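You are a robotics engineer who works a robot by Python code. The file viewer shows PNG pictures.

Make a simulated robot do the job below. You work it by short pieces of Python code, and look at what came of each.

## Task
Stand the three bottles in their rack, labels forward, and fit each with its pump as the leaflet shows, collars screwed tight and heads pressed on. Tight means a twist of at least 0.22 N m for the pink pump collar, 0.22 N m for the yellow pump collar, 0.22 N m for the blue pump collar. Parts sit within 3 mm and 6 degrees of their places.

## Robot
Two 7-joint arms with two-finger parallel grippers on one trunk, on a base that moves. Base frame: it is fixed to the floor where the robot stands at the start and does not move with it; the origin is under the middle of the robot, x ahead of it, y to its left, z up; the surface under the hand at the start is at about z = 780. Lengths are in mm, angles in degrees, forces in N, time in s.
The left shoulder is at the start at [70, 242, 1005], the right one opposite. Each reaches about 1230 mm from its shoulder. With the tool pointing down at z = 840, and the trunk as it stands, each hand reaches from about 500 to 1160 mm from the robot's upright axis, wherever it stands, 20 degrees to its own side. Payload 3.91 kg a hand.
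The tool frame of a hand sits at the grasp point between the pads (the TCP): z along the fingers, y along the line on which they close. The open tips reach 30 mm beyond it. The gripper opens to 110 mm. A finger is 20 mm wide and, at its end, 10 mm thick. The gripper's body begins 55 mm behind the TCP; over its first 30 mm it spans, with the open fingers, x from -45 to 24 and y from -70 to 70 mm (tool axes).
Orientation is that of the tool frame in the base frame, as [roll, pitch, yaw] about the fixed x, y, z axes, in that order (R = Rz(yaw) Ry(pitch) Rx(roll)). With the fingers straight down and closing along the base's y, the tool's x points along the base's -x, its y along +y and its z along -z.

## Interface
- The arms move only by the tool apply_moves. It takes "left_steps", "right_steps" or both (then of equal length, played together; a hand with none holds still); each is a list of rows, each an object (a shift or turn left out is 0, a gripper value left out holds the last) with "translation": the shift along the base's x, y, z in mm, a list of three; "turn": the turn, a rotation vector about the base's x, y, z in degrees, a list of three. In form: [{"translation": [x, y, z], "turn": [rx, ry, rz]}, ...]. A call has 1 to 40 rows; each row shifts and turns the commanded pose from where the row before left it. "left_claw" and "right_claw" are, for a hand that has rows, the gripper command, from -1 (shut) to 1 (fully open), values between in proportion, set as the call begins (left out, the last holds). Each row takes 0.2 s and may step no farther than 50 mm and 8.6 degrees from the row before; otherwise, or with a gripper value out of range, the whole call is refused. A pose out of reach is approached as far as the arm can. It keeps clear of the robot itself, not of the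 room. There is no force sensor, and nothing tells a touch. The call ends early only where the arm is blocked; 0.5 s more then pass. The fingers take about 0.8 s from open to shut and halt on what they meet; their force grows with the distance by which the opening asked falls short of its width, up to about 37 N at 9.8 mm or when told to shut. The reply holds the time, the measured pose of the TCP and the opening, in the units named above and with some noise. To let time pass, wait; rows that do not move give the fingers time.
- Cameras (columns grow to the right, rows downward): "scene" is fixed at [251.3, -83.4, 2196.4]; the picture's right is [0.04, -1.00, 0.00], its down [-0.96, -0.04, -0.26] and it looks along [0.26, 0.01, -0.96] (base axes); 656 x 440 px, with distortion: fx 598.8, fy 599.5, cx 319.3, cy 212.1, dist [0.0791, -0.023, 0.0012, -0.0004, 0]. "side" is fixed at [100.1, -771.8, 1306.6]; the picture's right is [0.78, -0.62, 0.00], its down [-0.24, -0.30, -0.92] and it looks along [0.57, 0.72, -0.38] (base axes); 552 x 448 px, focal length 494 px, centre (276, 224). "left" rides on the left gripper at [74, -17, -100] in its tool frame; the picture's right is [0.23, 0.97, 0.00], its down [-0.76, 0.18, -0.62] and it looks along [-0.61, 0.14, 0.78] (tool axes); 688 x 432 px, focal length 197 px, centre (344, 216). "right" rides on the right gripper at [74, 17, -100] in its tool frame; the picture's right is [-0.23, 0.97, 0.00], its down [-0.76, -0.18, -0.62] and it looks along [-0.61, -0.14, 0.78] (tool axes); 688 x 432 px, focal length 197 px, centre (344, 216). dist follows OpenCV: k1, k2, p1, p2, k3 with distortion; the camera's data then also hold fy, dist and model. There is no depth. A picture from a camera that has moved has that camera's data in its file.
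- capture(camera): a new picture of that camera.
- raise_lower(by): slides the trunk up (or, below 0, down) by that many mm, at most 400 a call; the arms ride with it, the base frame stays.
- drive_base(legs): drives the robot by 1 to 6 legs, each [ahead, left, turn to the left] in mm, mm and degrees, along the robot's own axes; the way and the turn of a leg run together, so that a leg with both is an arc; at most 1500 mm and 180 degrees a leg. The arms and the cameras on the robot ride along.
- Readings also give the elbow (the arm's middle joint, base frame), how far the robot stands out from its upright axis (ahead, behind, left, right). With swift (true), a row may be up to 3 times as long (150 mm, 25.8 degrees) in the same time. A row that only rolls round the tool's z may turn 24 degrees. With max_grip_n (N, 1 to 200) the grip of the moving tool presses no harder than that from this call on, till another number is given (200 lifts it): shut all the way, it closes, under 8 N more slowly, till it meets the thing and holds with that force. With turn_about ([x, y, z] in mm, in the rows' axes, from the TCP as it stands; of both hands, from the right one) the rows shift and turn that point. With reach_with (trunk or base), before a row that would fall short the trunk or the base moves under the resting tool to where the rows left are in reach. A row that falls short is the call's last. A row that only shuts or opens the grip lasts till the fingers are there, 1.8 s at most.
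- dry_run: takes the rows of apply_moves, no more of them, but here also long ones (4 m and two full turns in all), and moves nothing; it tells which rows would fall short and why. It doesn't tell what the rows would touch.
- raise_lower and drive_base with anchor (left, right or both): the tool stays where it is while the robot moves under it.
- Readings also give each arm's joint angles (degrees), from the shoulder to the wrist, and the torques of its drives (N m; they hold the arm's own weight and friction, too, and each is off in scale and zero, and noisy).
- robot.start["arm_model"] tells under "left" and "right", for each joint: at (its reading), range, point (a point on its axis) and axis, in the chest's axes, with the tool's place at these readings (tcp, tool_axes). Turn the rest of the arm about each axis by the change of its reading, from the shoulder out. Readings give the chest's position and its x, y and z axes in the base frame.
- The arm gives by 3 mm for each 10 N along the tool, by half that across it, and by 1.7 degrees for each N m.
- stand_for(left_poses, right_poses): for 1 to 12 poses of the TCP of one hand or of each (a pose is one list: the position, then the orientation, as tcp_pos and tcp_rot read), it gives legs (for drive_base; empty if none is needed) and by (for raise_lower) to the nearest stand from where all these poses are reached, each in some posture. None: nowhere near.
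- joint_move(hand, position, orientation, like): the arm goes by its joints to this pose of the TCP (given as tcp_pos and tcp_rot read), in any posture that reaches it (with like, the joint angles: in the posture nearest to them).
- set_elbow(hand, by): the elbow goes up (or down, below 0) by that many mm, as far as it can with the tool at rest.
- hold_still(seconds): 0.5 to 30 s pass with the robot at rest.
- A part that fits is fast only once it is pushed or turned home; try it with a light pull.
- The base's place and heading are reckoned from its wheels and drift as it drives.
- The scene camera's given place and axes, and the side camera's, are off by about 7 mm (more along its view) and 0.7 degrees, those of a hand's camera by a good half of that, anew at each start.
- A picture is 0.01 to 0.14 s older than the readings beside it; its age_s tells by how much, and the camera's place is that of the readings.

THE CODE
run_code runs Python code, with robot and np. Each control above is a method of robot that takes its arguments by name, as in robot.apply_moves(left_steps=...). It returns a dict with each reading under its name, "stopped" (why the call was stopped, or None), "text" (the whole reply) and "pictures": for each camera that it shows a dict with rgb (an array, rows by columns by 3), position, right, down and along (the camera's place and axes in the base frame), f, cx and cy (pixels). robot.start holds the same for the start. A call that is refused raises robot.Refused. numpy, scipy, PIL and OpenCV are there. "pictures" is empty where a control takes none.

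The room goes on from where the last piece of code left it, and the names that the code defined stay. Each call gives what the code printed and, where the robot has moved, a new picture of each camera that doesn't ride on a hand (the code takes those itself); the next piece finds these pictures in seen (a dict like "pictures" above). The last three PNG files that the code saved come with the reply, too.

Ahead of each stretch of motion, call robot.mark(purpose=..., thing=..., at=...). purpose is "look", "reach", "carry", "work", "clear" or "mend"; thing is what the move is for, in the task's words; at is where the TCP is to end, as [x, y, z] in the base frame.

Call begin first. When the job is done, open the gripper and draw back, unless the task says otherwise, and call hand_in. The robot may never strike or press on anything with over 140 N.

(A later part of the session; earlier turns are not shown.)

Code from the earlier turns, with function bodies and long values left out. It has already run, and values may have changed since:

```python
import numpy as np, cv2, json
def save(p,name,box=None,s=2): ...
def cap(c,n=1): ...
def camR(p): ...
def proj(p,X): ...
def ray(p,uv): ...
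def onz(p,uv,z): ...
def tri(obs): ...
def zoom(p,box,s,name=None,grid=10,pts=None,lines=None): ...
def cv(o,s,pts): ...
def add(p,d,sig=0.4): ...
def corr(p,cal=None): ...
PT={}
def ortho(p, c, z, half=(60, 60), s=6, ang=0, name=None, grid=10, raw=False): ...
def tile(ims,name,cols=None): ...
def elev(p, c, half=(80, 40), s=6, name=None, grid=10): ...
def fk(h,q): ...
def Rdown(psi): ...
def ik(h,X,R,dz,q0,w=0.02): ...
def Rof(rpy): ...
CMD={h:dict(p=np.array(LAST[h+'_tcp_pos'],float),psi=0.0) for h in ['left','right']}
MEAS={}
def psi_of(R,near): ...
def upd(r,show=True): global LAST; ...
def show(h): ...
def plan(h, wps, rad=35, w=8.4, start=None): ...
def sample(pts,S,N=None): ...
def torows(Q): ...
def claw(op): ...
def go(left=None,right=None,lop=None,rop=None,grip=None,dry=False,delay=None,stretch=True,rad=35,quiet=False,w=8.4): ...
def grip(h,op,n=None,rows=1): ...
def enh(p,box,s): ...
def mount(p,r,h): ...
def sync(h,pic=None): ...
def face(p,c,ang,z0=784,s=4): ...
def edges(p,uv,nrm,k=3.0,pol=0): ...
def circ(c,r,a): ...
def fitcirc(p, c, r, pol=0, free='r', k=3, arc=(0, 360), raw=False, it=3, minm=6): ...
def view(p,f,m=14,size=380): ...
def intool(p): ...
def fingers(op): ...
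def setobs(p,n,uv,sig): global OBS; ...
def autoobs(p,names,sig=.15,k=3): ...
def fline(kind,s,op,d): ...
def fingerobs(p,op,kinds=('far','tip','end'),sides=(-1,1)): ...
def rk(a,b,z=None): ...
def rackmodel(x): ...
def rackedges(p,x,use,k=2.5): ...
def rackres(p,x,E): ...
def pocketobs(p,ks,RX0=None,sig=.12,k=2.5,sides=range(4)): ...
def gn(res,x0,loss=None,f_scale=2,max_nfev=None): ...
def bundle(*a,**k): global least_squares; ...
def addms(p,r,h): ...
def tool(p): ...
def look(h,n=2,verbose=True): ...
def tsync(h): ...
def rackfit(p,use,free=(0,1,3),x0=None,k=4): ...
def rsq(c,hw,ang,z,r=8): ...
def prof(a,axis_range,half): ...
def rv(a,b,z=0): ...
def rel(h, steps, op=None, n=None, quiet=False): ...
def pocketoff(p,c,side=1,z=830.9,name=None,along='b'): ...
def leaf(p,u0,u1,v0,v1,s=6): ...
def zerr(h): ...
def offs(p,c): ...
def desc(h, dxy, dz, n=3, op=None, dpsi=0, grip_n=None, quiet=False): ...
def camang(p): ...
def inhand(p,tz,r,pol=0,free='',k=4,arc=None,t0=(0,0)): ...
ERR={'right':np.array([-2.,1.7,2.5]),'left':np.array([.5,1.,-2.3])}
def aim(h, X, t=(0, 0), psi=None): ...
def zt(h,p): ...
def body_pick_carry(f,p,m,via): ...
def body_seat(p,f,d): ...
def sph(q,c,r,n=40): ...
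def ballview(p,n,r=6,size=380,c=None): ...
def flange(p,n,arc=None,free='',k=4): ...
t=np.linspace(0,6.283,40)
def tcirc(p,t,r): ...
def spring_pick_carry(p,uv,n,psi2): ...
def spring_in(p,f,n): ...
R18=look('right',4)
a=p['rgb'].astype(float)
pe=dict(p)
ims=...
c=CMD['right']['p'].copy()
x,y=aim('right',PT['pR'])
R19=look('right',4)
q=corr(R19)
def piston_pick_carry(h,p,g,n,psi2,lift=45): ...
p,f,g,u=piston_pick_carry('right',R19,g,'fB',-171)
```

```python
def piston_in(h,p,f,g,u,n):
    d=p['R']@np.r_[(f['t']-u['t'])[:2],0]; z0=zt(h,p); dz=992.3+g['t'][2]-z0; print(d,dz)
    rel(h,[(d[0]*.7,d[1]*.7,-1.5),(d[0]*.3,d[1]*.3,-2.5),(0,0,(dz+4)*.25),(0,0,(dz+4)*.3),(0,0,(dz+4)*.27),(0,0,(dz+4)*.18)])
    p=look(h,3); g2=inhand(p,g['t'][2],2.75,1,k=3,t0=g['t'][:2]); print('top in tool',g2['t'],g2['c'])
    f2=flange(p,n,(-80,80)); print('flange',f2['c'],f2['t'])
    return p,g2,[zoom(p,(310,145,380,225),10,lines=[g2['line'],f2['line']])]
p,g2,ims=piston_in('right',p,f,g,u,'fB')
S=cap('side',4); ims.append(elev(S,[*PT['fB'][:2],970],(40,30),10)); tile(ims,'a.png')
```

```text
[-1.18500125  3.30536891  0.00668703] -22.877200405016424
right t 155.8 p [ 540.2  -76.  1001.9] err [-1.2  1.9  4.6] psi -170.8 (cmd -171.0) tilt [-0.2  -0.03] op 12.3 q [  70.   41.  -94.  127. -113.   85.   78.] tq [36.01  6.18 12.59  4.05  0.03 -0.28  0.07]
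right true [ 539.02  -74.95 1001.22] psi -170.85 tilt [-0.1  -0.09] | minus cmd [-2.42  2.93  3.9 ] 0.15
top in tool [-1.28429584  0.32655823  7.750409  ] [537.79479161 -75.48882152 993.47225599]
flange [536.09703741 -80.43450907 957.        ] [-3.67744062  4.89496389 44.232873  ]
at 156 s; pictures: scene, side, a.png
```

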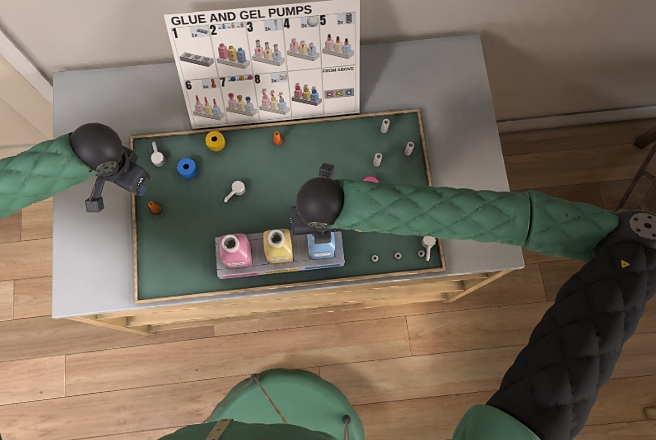

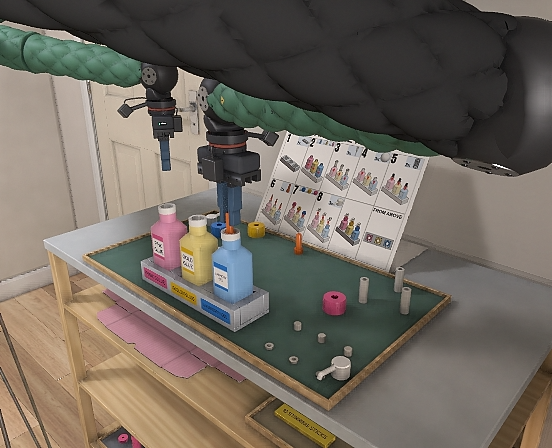

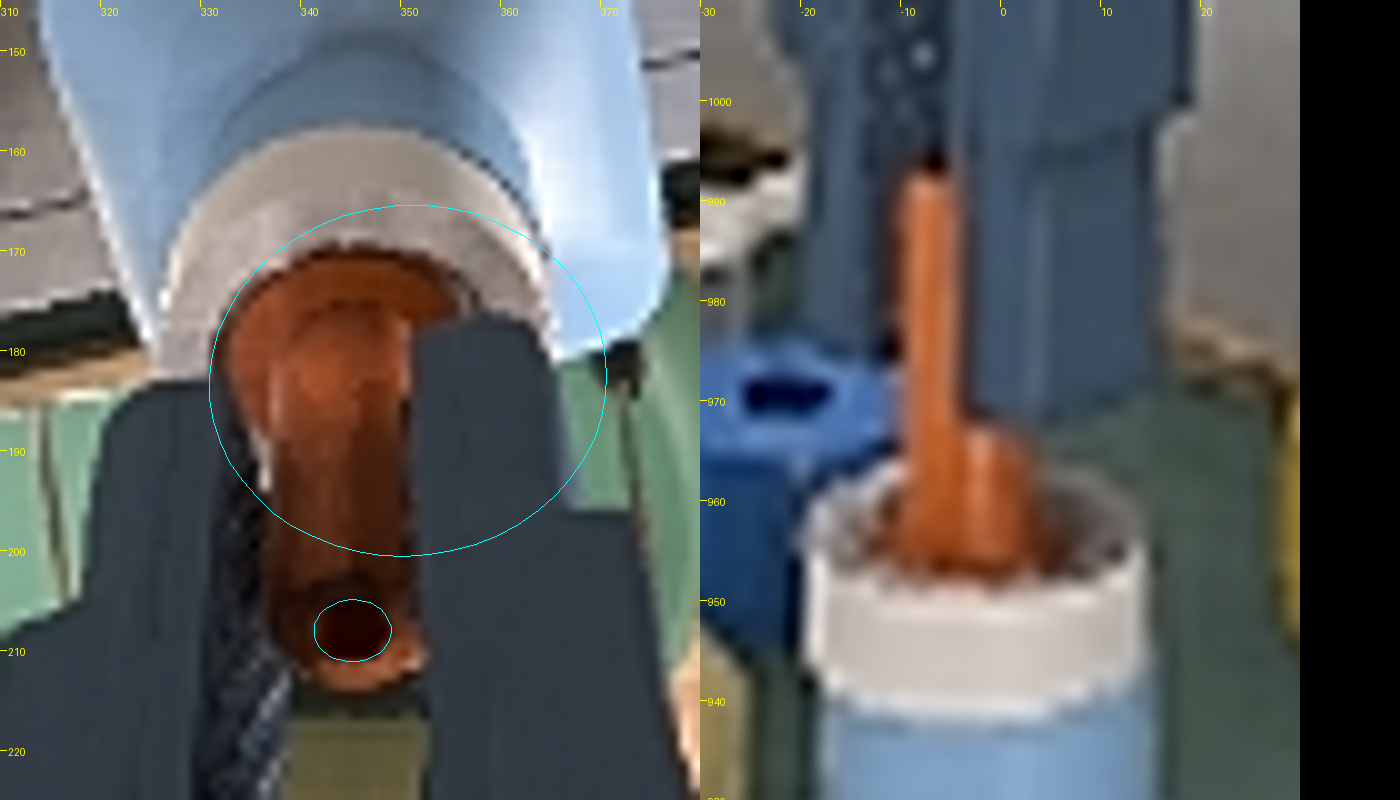

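```python
robot.mark(purpose="clear",thing="piston",at=[538,-77,1040])
grip('right',30)
p=look('right',4); g2=inhand(p,7.5,2.75,1,k=4,t0=g['t'][:2]); print(g2['c']); f2=inhand(p,zt('right',p)-957,17.1,k=3,t0=g['t'][:2],arc=(-120,120)); print(f2['c']); PT['fB']=f2['c']
ims=[zoom(p,(310,145,380,225),8,lines=[g2['line'],f2['line']])]
c=CMD['right']['p'].copy(); x,y=aim('right',PT['pM'])
robot.mark(purpose="reach",thing="piston",at=[805,44,848])
go(right=[(c[0],c[1],1045,-171,28,12),(x-40,y-20,1020,-171,45,45),(x,y,915,-171,40,5),(x,y,880,-171,20)])
R20=look('right',4); q=corr(R20)
g=fitcirc(R20,PT['pM'],2.75,1,k=4,free=''); print(g['c'],offs(R20,g['c']),g['rms'])
ims.append(zoom(R20,(310,135,380,215),8,lines=[g['line']])); S=cap('side',4); ims.append(elev(S,[*PT['fB'][:2],970],(40,30),8)); tile(ims,'b.png')
assert g['rms']<.2
p,f,g,u=piston_pick_carry('right',R20,g,'fY',-171)
```

```text
right t 156.5 p [540.4 -76.7 998.4] err [-1.   1.2  1.1] psi -170.8 (cmd -171.0) tilt [-0.18 -0.13] op 30.3 q [  70.   41.  -94.  127. -114.   85.   78.] tq [38.35  6.15 15.72  5.53 -0.15  0.01  0.02]
right true [538.34 -74.87 998.65] psi -170.79 tilt [-0.2 -0.1] | minus cmd [-3.1   3.02  1.33] 0.21
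[535.71751149 -76.70969871 991.15771029]
[533.97068178 -73.78564189 957.13167807]
right t 159.5 p [804.3  44.2 881.6] err [-2.6  2.8  1.6] psi -170.8 (cmd -171.0) tilt [-0.18 -0.13] op 30.3 q [  68.   19.  -93.   80. -110.   77.   55.] tq [52.27  0.27 15.24  4.47 -0.01  0.04  0.1 ]
right true [802.09  43.27 880.91] psi -170.74 tilt [-0.17 -0.16] | minus cmd [-4.77  1.89  0.91] 0.26
[803.71715113  43.41686447 838.60076884] [  1.62976894   0.14935878 -42.30881025] 0.05536912403796905
right t 160.5 p [806.7  41.6 847.6] err [-1.8  0.1  1.4] psi -170.9 (cmd -171.0) tilt [-0.18 -0.13] op 30.3 q [  66.   18.  -94.   78. -111.   75.   54.] tq [52.49  0.27 16.63  4.24 -0.06  0.03  0.18]
right t 162.1 p [806.9  41.6 848.1] err [-1.6  0.1  1.9] psi -171.0 (cmd -171.0) tilt [-0.31  0.05] op 12.7 q [  66.   18.  -94.   78. -111.   75.   54.] tq [51.75  0.52 15.72  4.44 -0.04  0.02  0.25]
right true [805.61  43.95 848.12] psi -170.91 tilt [-0.17  0.04] | minus cmd [-2.88  2.42  1.88] 0.09
top in tool [-0.64355243  0.30852945  9.41336273] 0.10399102219357162
right t 165.4 p [ 524.2   19.2 1023.4] err [-1.6  5.3  3.2] psi -171.0 (cmd -171.0) tilt [-0.2  -0.03] op 12.7 q [  71.   30.  -94.  125. -112.   89.   86.] tq [40.09  2.1  14.63  4.74  0.15  0.02 -0.05]
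right true [ 523.03   19.55 1022.31] psi -170.96 tilt [-0.15  0.06] | minus cmd [-2.75  5.64  2.11] 0.04
top in tool [-0.62388148  0.24806396  9.4134049 ]
flange [523.60284834  15.60431573 957.        ] [ 0.10575206  4.08305759 65.30455242] 0.10570279128694321
foot in tool [-0.62277715  0.06927703 47.41367143] 0.0952638729339696
at 165 s; pictures: scene, side, b.png, a.png
```

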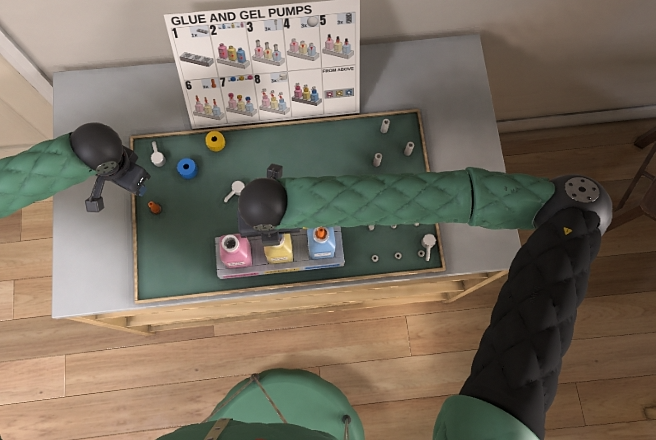

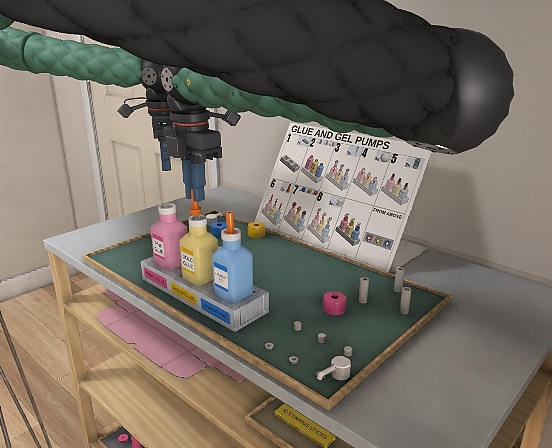

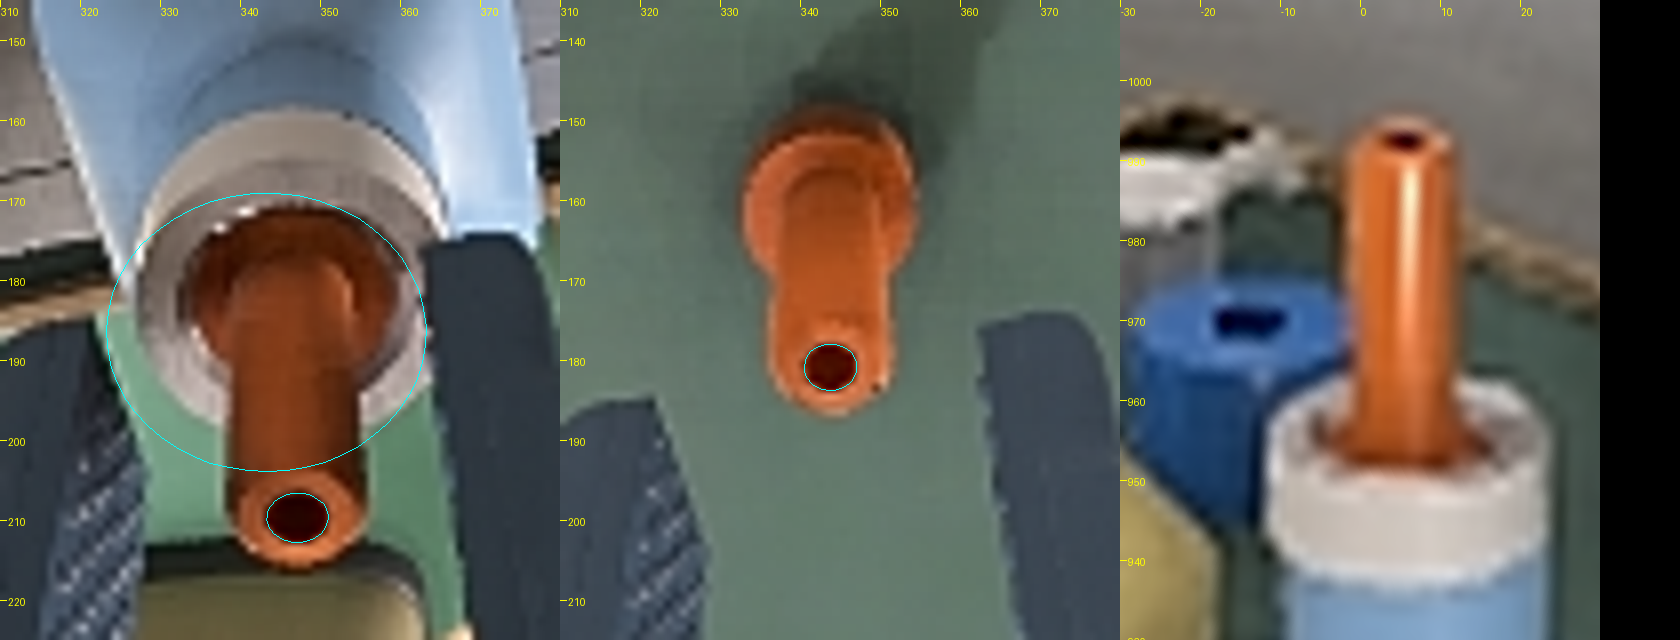

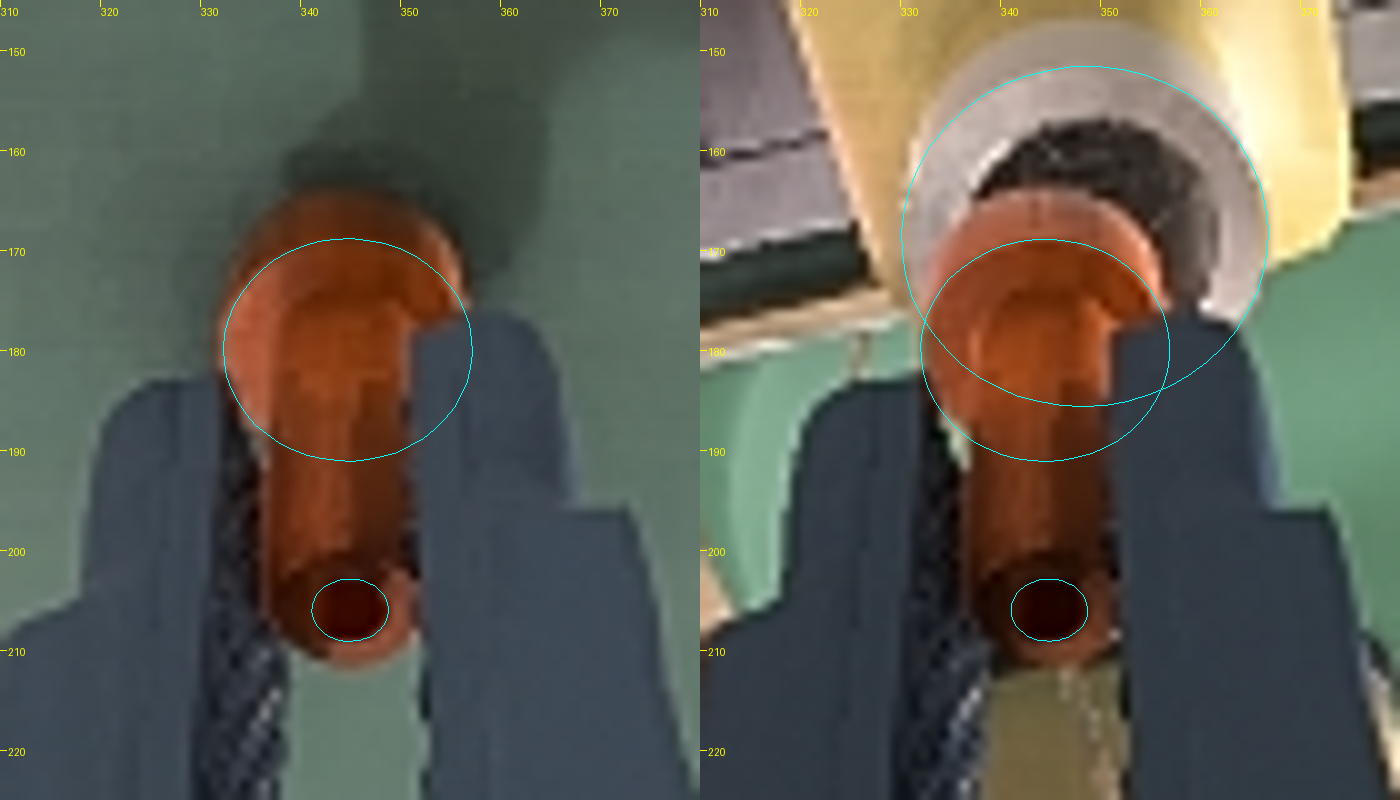

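```python
PT['fB']=np.array([538.0,-77.0,957.])
def curerr(h,p):
    off={'right':np.array([-1.2,1.3,-.3]),'left':np.array([.7,.2,0])}[h]
    return (MEAS[h]['p']+p['X']-off)/2-CMD[h]['p']
rel('right',[(1.0,-2.0,-2.5),(0,0,-2)])
p=look('right',3); print(curerr('right',p))
f=inhand(p,zt('right',p)-957,17.1,k=4,t0=(0,1.5),arc=(-100,100)); print(f['c'],f['t'],f['rms'],u['t'])
zoom(p,(310,145,380,225),10,'a.png',lines=[f['line']])
```

```text
right t 166.1 p [ 525.8   15.6 1019.7] err [-1.   3.7  4. ] psi -171.0 (cmd -171.0) tilt [-0.31  0.05] op 12.7 q [  70.   31.  -94.  125. -112.   88.   86.] tq [41.36  2.51 15.64  5.01 -0.08  0.13  0.09]
right true [ 524.61   17.13 1019.19] psi -170.90 tilt [-0.22  0.04] | minus cmd [-2.17  5.23  3.49] 0.1
[-0.97993689  3.81056622  3.89699528]
[527.05451433  16.75539312 956.74552212] [ 2.57761851  0.83855936 62.43843075] 0.5559431862477194 [-0.62277715  0.06927703 47.41367143]
at 166 s; pictures: scene, side, a.png
```

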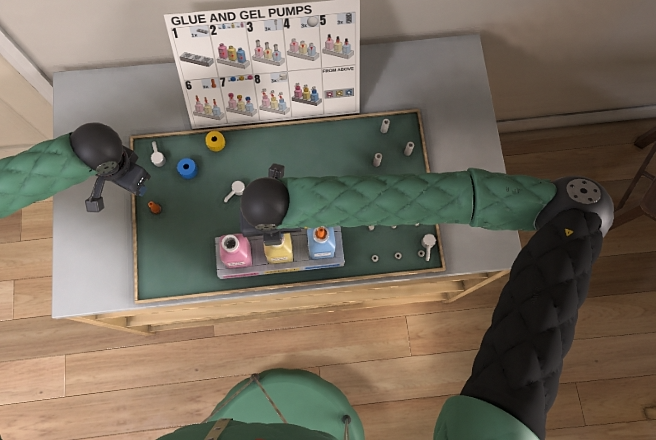

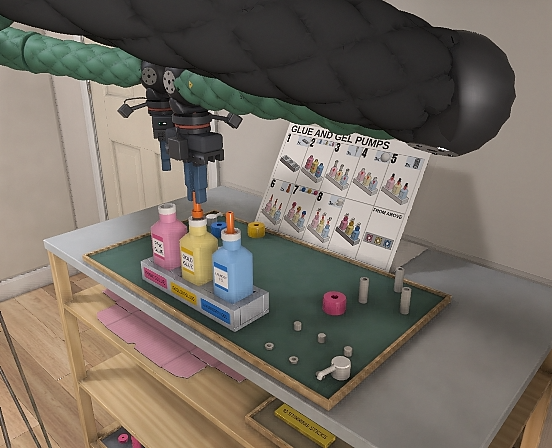

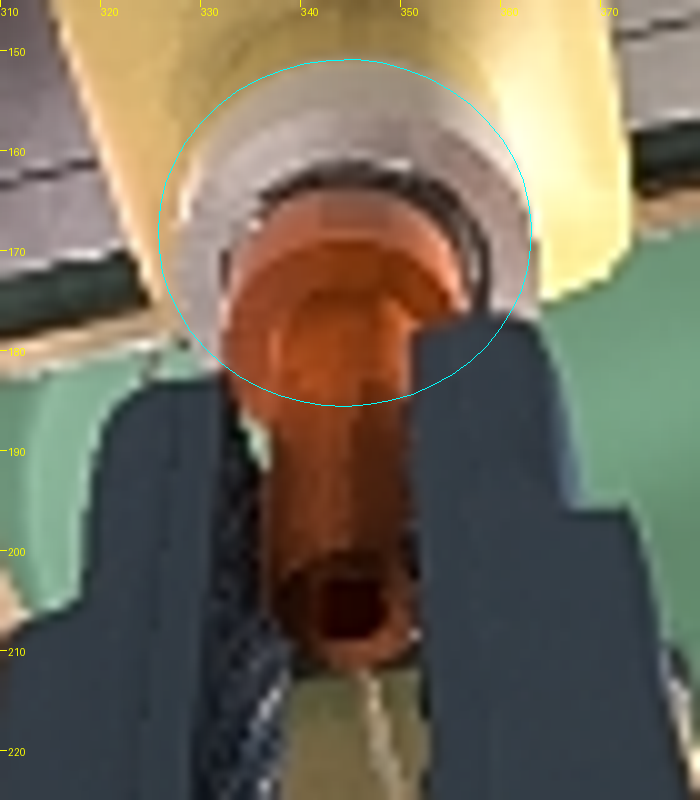

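```python
rel('right',[(-.2,-.3,-3),(0,0,-4.5),(0,0,-5),(0,0,-3.5),(0,0,-1.5)])
p=look('right',3); g2=inhand(p,g['t'][2],2.75,1,k=3,t0=g['t'][:2]); print('top in tool',g2['t'],g2['c'])
S=cap('side',4); tile([zoom(p,(310,145,380,225),10,lines=[g2['line']]),elev(S,[*PT['fY'][:2],970],(40,30),10)],'a.png')
```

```text
right t 167.4 p [ 525.5   14.5 1002.5] err [-1.1  2.9  4.3] psi -171.0 (cmd -171.0) tilt [-0.2  -0.03] op 12.7 q [  70.   31.  -95.  124. -114.   87.   86.] tq [39.12  2.36 14.4   5.21  0.19  0.1   0.06]
right true [ 524.     15.4  1002.23] psi -170.88 tilt [-0.17 -0.02] | minus cmd [-2.59  3.79  4.03] 0.12
top in tool [-0.57844668  0.19116603  9.41327239] [523.42603821  15.1148005  992.814157  ]
at 167 s; pictures: scene, side, a.png
```

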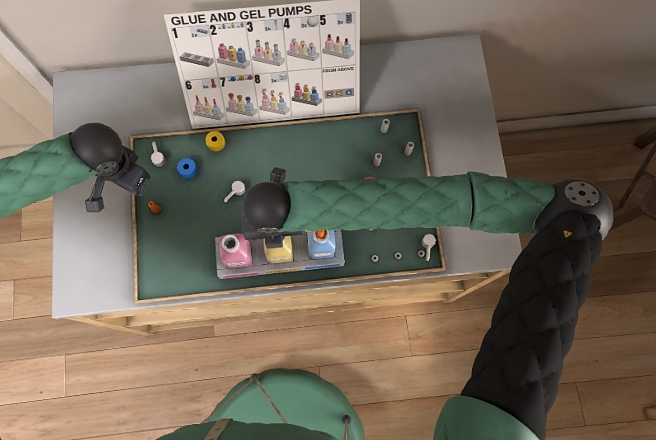

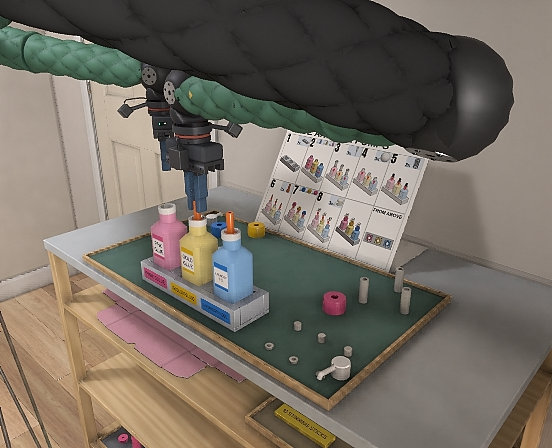

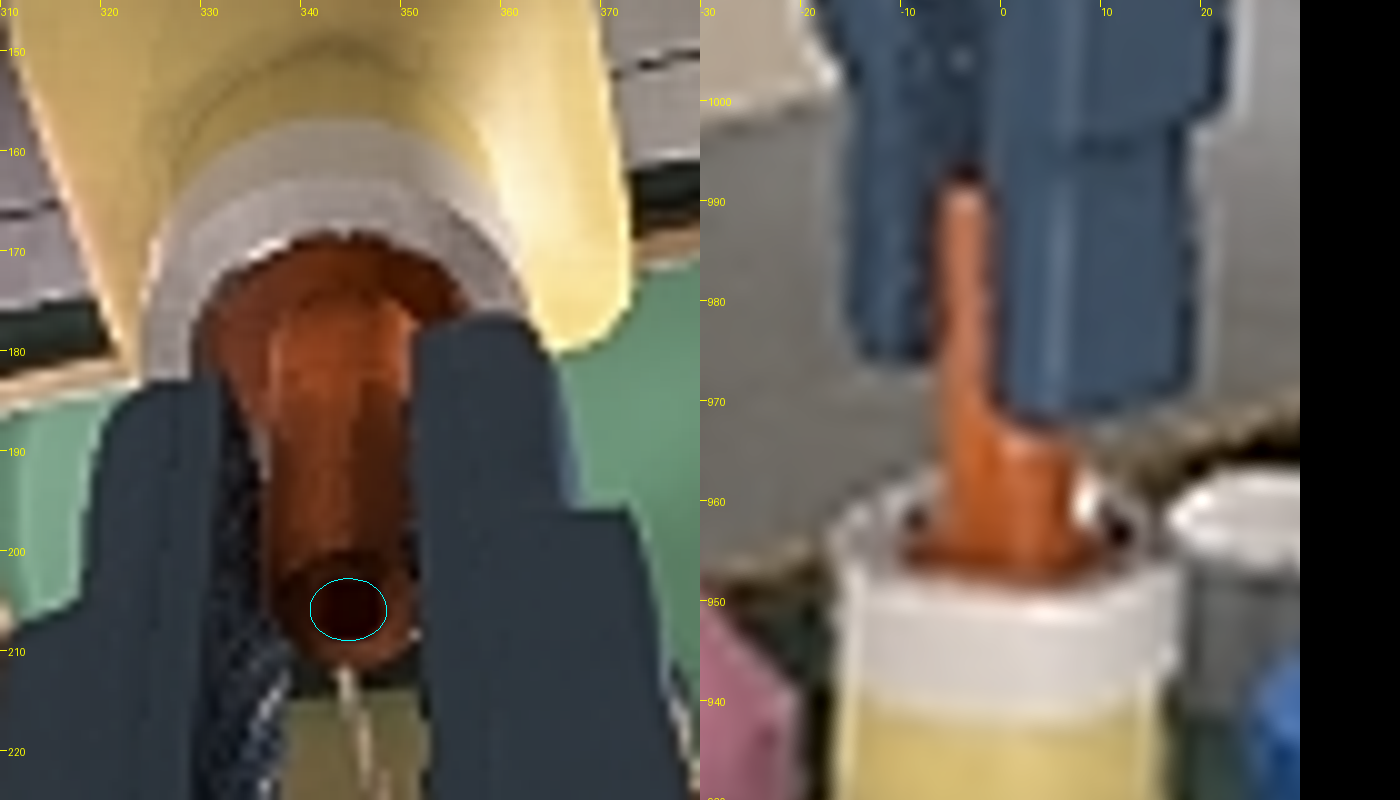

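```python
robot.mark(purpose="clear",thing="piston",at=[524,15,1045])
grip('right',30)
ERR['left']=np.array([.8,.8,-1.3]); ERR['right']=np.array([-2.0,2.6,2.5])
c=CMD['right']['p'].copy(); x,y=aim('left',PT['pL'])
robot.mark(purpose="reach",thing="piston",at=[612,319,848])
go(right=[(c[0],c[1],1045,-171,28,12),(700,-215,1030,-60,45)],left=[(x,y,915,-25,30,5),(x,y,884,-25,18)],lop=30,rop=62,stretch=False)
L13=look('left',4)
g=fitcirc(L13,PT['pL'],2.75,1,k=4,free=''); print(g['c'],offs(L13,g['c']),g['rms'])
Sc=cap('scene',6); S=cap('side',6)
for n in 'PYB':
    a=fitcirc(Sc,PT['f'+n],17.1,-1,k=2,free=''); print(n,a['c'].round(1),a['rms'])
tile([zoom(L13,(310,135,380,215),8,lines=[g['line']]),zoom(S,(145,190,260,270),8)],'b.png')
assert g['rms']<.2
PT['fP']=fitcirc(Sc,PT['fP'],17.1,-1,k=2,free='')['c']
p,f,g,u=piston_pick_carry('left',L13,g,'fP',-25)
```

```text
right t 167.9 p [ 524.9   13.7 1000.8] err [-1.7  2.1  2.6] psi -171.0 (cmd -171.0) tilt [-0.3  -0.05] op 30.4 q [  70.   31.  -95.  124. -114.   87.   86.] tq [40.23  2.82 15.01  5.24  0.12  0.1   0.07]
left t 171.6 p [611.9 319.3 883.8] err [ 0.9  1.  -0.2] psi -24.9 (cmd -25.0) tilt [ 0.09 -0.04] op 30.1 q [ 49.  60. -79. 114.  61. -75.  30.] tq [29.38 14.64 11.58  8.4  -0.27  0.28 -0.03]
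right t 171.6 p [ 699.  -215.3 1031.1] err [-1.  -0.3  1.1] psi -59.8 (cmd -60.0) tilt [-0.17 -0.1 ] op 62.4 q [  82.   50. -100.  112. -102.   77.  -56.] tq [41.14  3.01 17.32  1.68 -0.02  0.14  0.1 ]
left true [612.6  319.44 884.22] psi -24.92 tilt [0.17 0.04] | minus cmd [1.6  1.12 0.22] 0.08
[612.13167498 319.00006622 838.6907878 ] [ -0.46439917  -0.44481231 -45.5250809 ] 0.152948253423604
P [507.6 110.5 957. ] 0.18174800040377342
Y [523.9  15.3 957. ] 0.5070478801429664
B [538.5 -77.6 957. ] 0.28043023736921413
left t 172.7 p [610.2 317.4 846.3] err [-0.3 -0.5 -1.2] psi -24.9 (cmd -25.0) tilt [ 0.09 -0.04] op 30.1 q [ 47.  59. -80. 111.  59. -73.  30.] tq [28.8  14.7  11.6   8.74 -0.32  0.38 -0.02]
left t 174.3 p [609.7 318.6 846.9] err [-0.8  0.7 -0.6] psi -24.9 (cmd -25.0) tilt [-0.08 -0.18] op 12.2 q [ 47.  59. -80. 111.  59. -73.  30.] tq [28.84 13.14 11.28  8.23  0.1   0.58 -0.03]
left true [611.56 319.32 846.72] psi -24.97 tilt [-0.12 -0.28] | minus cmd [ 1.03  1.44 -0.77] 0.03
top in tool [-2.27813235  0.94777927  8.10396745] 0.18607615393675742
left t 177.8 p [ 503.9  107.5 1022. ] err [-0.4 -2.3 -1.8] psi -24.9 (cmd -25.0) tilt [-0.08 -0.18] op 11.9 q [ 55.  45. -78. 133.  63. -96.  59.] tq [31.28  6.56 10.66  8.58 -0.18  0.38 -0.08]
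left true [ 505.69  107.83 1022.83] psi -24.89 tilt [-0.18 -0.22] | minus cmd [ 1.4  -1.94 -0.97] 0.11
top in tool [-2.29479894  0.93282095  8.10401814]
flange [508.64540711 110.06140762 957.        ] [-1.82062085  3.58473847 65.81130103] 0.09821647548902501
foot in tool [-0.89104209 -0.12385884 46.11071912] 0.12886977824840654
at 178 s; pictures: scene, side, b.png, a.png
```

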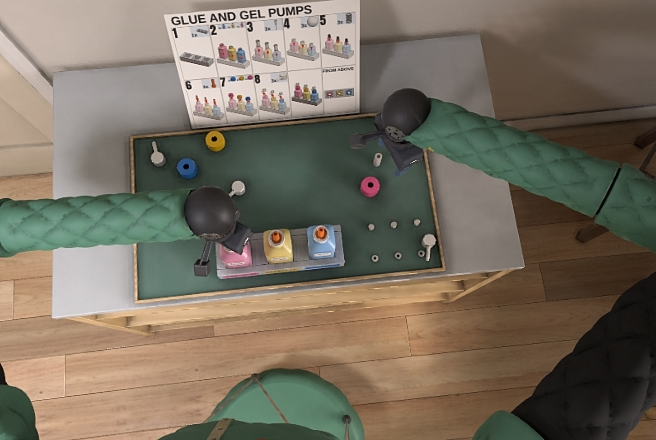

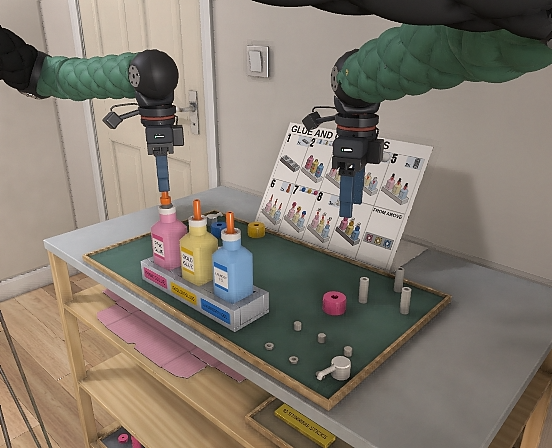

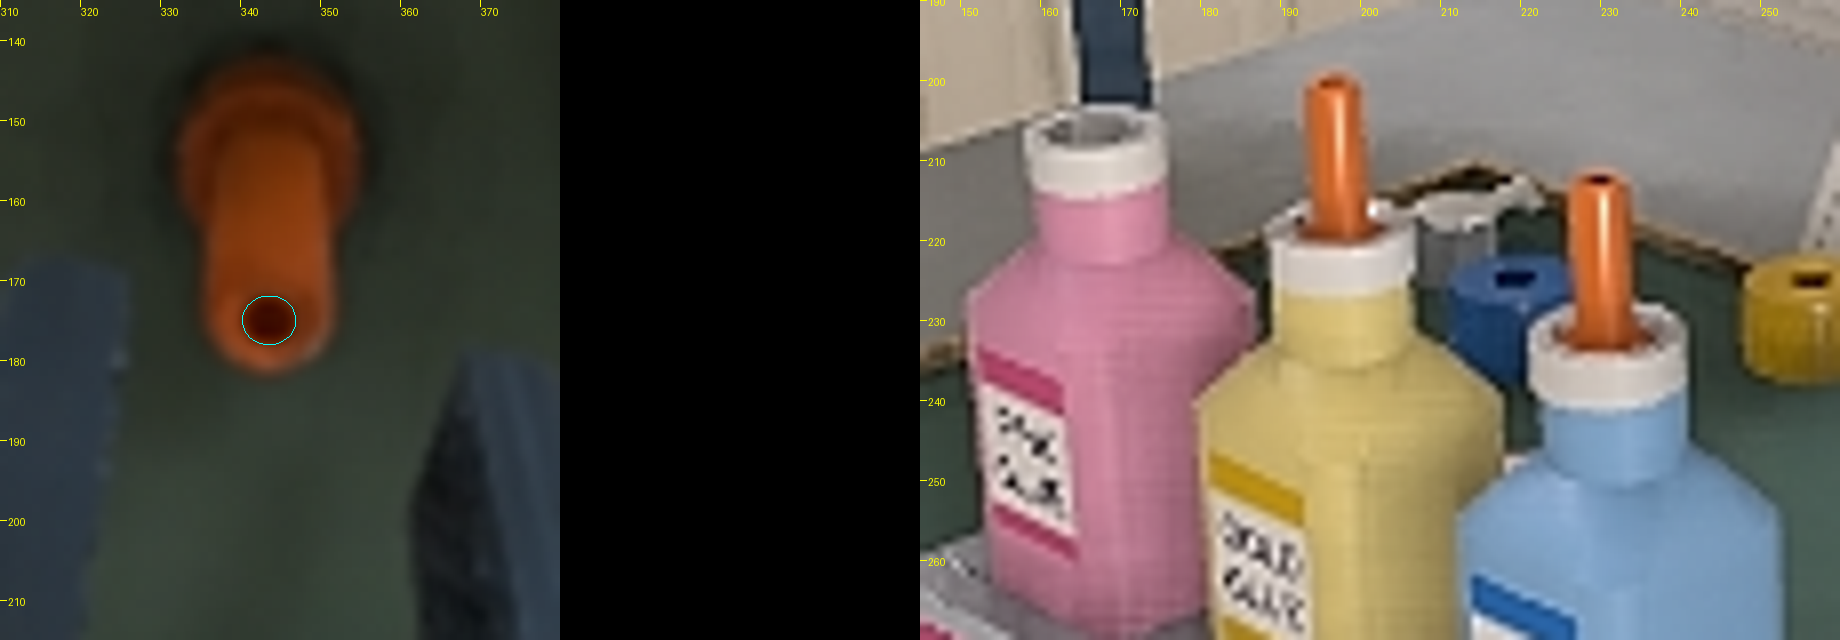

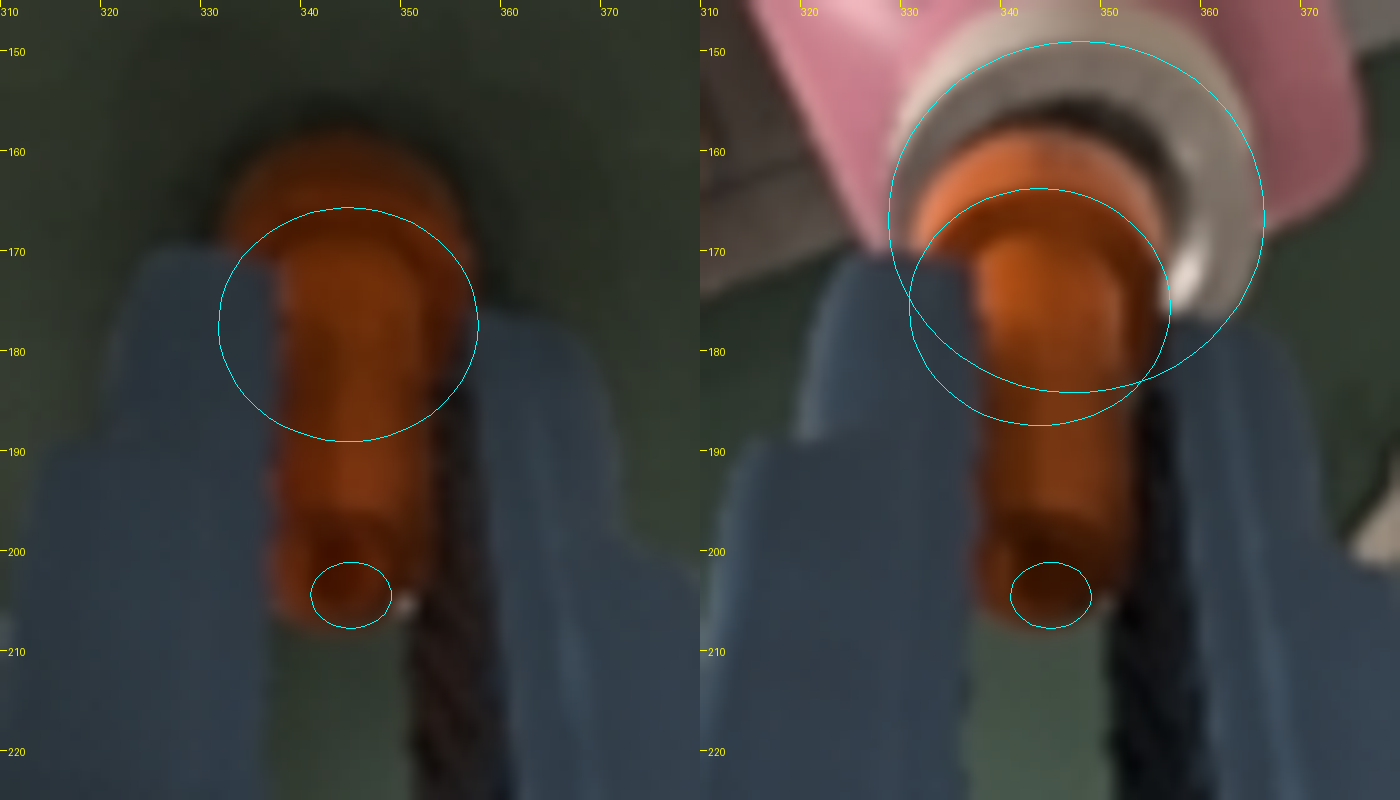

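```python
def refit(p,c0,r=17.1,arc=(-100,100)):
    a=camang(p); f=fitcirc(p,c0,r,0,free='',k=2,arc=(a+arc[0],a+arc[1])); f['t']=(f['c']-p['X'])@p['R']; return f
rel('left',[(2.2,1.5,-2.5),(0,0,-2)])
p=look('left',3); f=refit(p,f['c']); off=(f['t']-u['t'])[:2]; print(f['c'],off,f['rms'],curerr('left',p))
ims=[zoom(p,(310,145,380,225),8,lines=[f['line']])]
if np.linalg.norm(off)<2.0 and f['rms']<.25:
    d=p['R']@np.r_[off,0]*.5; dz=992.7+8.1-zt('left',p)
    rel('left',[(d[0],d[1],dz*.17),(0,0,dz*.26),(0,0,dz*.28),(0,0,dz*.2),(0,0,dz*.09)])
    p=look('left',3); S=cap('side',4); ims+=[zoom(p,(310,145,380,225),8),elev(S,[*PT['fP'][:2],970],(40,30),8)]
tile(ims,'a.png')
```

```text
left t 178.7 p [ 505.8  111.7 1018.5] err [-0.7  0.4 -0.8] psi -24.9 (cmd -25.0) tilt [-0.08 -0.18] op 11.9 q [ 55.  46. -79. 133.  62. -95.  58.] tq [30.88  6.81 10.22  8.51 -0.29  0.44 -0.06]
left true [ 505.97  111.52 1019.02] psi -24.94 tilt [-0.12 -0.29] | minus cmd [-0.52  0.26 -0.28] 0.06
[506.57874896 110.37810435 957.        ] [-0.12918801 -0.31612551] 0.12449524385725239 [-0.9550191   0.24774251 -0.53860966]
left t 180.1 p [ 506.2  112.1 1001.3] err [-0.3  1.  -0. ] psi -24.9 (cmd -25.0) tilt [-0.08 -0.18] op 11.9 q [ 55.  46. -80. 132.  61. -94.  58.] tq [30.94  6.38 10.59  8.31 -0.29  0.2   0.05]
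left true [ 507.03  111.82 1001.2 ] psi -24.95 tilt [-0.14 -0.29] | minus cmd [ 0.55  0.72 -0.14] 0.05
at 180 s; pictures: scene, side, a.png
```

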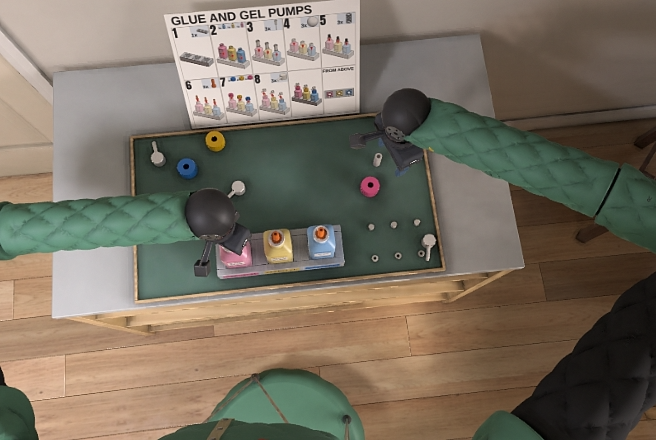

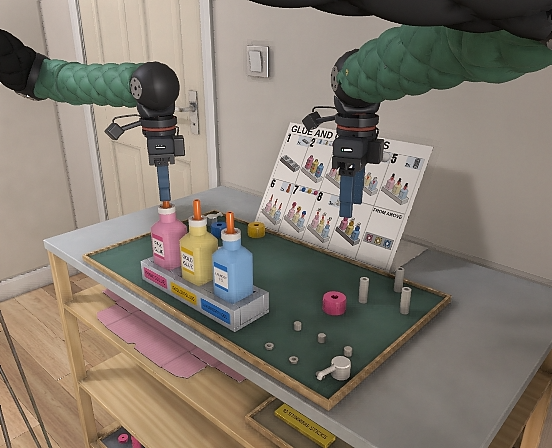

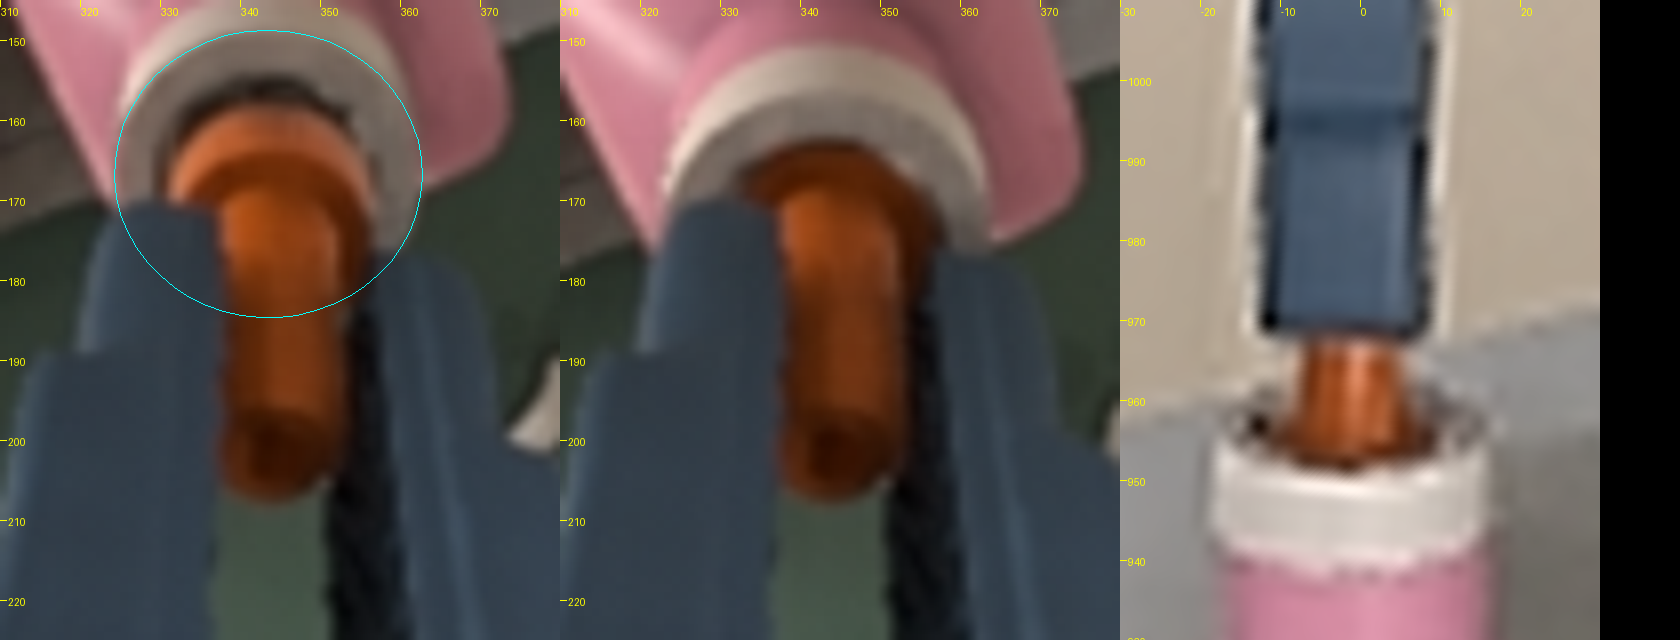

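```python
robot.mark(purpose="clear",thing="piston",at=[507,111,1045])
grip('left',30)
c=CMD['left']['p'].copy(); x,y=aim('left',PT['cY'])
robot.mark(purpose="reach",thing="yellow collar",at=[791,196,826])
go(left=[(c[0],c[1],1048,-25,28,12),(x-45,y-12,1010,5,45,45),(x,y,895,10,40,5),(x,y,862,10,20)],lop=62)
L14=look('left',4)
g=fitcirc(L14,PT['cY'],6.8,1,k=4,free=''); g1=fitcirc(L14,g['c'],21.4,0,k=2,free='r'); print(g['c'],offs(L14,g['c']),g['rms'],g1['c'],g1['r'])
Sc=cap('scene',8); S=cap('side',8); PIST={'scene':Sc,'side':S}
for n in 'PYB':
    a=fitcirc(S,[*PT['f'+n][:2],993],2.75,1,k=1.5,free=''); b=fitcirc(Sc,[*PT['f'+n][:2],993],2.75,1,k=1.5,free=''); X,e=tri([(corr(S),a['uv']),(corr(Sc),b['uv'])]); print(n,X.round(1),e); PT['t'+n]=X
tile([zoom(L14,(300,125,390,225),8,lines=[g['line'],g1['line']]),zoom(S,(145,180,260,270),8)],'a.png')
zoom(Sc,(218,218,335,260),12,'b.png',lines=[proj(corr(Sc),circ(PT['f'+n],17.1,t)) for n in 'PYB']+[proj(corr(Sc),circ(PT['t'+n],2.75,t)) for n in 'PYB'])
```

```text
left t 180.6 p [ 507.6  111.9 1000.6] err [ 1.1  0.8 -0.7] psi -24.9 (cmd -25.0) tilt [-0.17 -0.14] op 30.0 q [ 55.  46. -80. 132.  61. -94.  58.] tq [30.63  6.7  10.07  8.58 -0.28  0.35 -0.03]
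left t 183.7 p [790.3 196.5 863.5] err [1.  1.4 1.5] psi 9.8 (cmd 10.0) tilt [ 0.12 -0.08] op 61.9 q [ 54.  38. -75.  89.  62. -81.  59.] tq [43.34  6.84 12.86  8.12 -0.1   0.3  -0.11]
left true [790.05 197.62 862.08] psi 9.72 tilt [ 0.07 -0.02] | minus cmd [0.73 2.51 0.08] -0.28
[789.84456475 195.64594771 815.5293936 ] [ -0.20158277  -1.97713926 -46.55064788] 0.2875370140908806 [788.93486147 195.31989062 815.5293936 ] 21.695280497601292
P [507.8 110.4 993. ] [[-0.1, 0.0], [0.1, -0.1]]
Y [524.1  14.9 993. ] [[-0.0, 0.0], [0.0, -0.0]]
B [538.4 -77.5 992.6] [[-0.0, 0.0], [0.0, -0.0]]
at 184 s; pictures: scene, side, a.png, b.png
```

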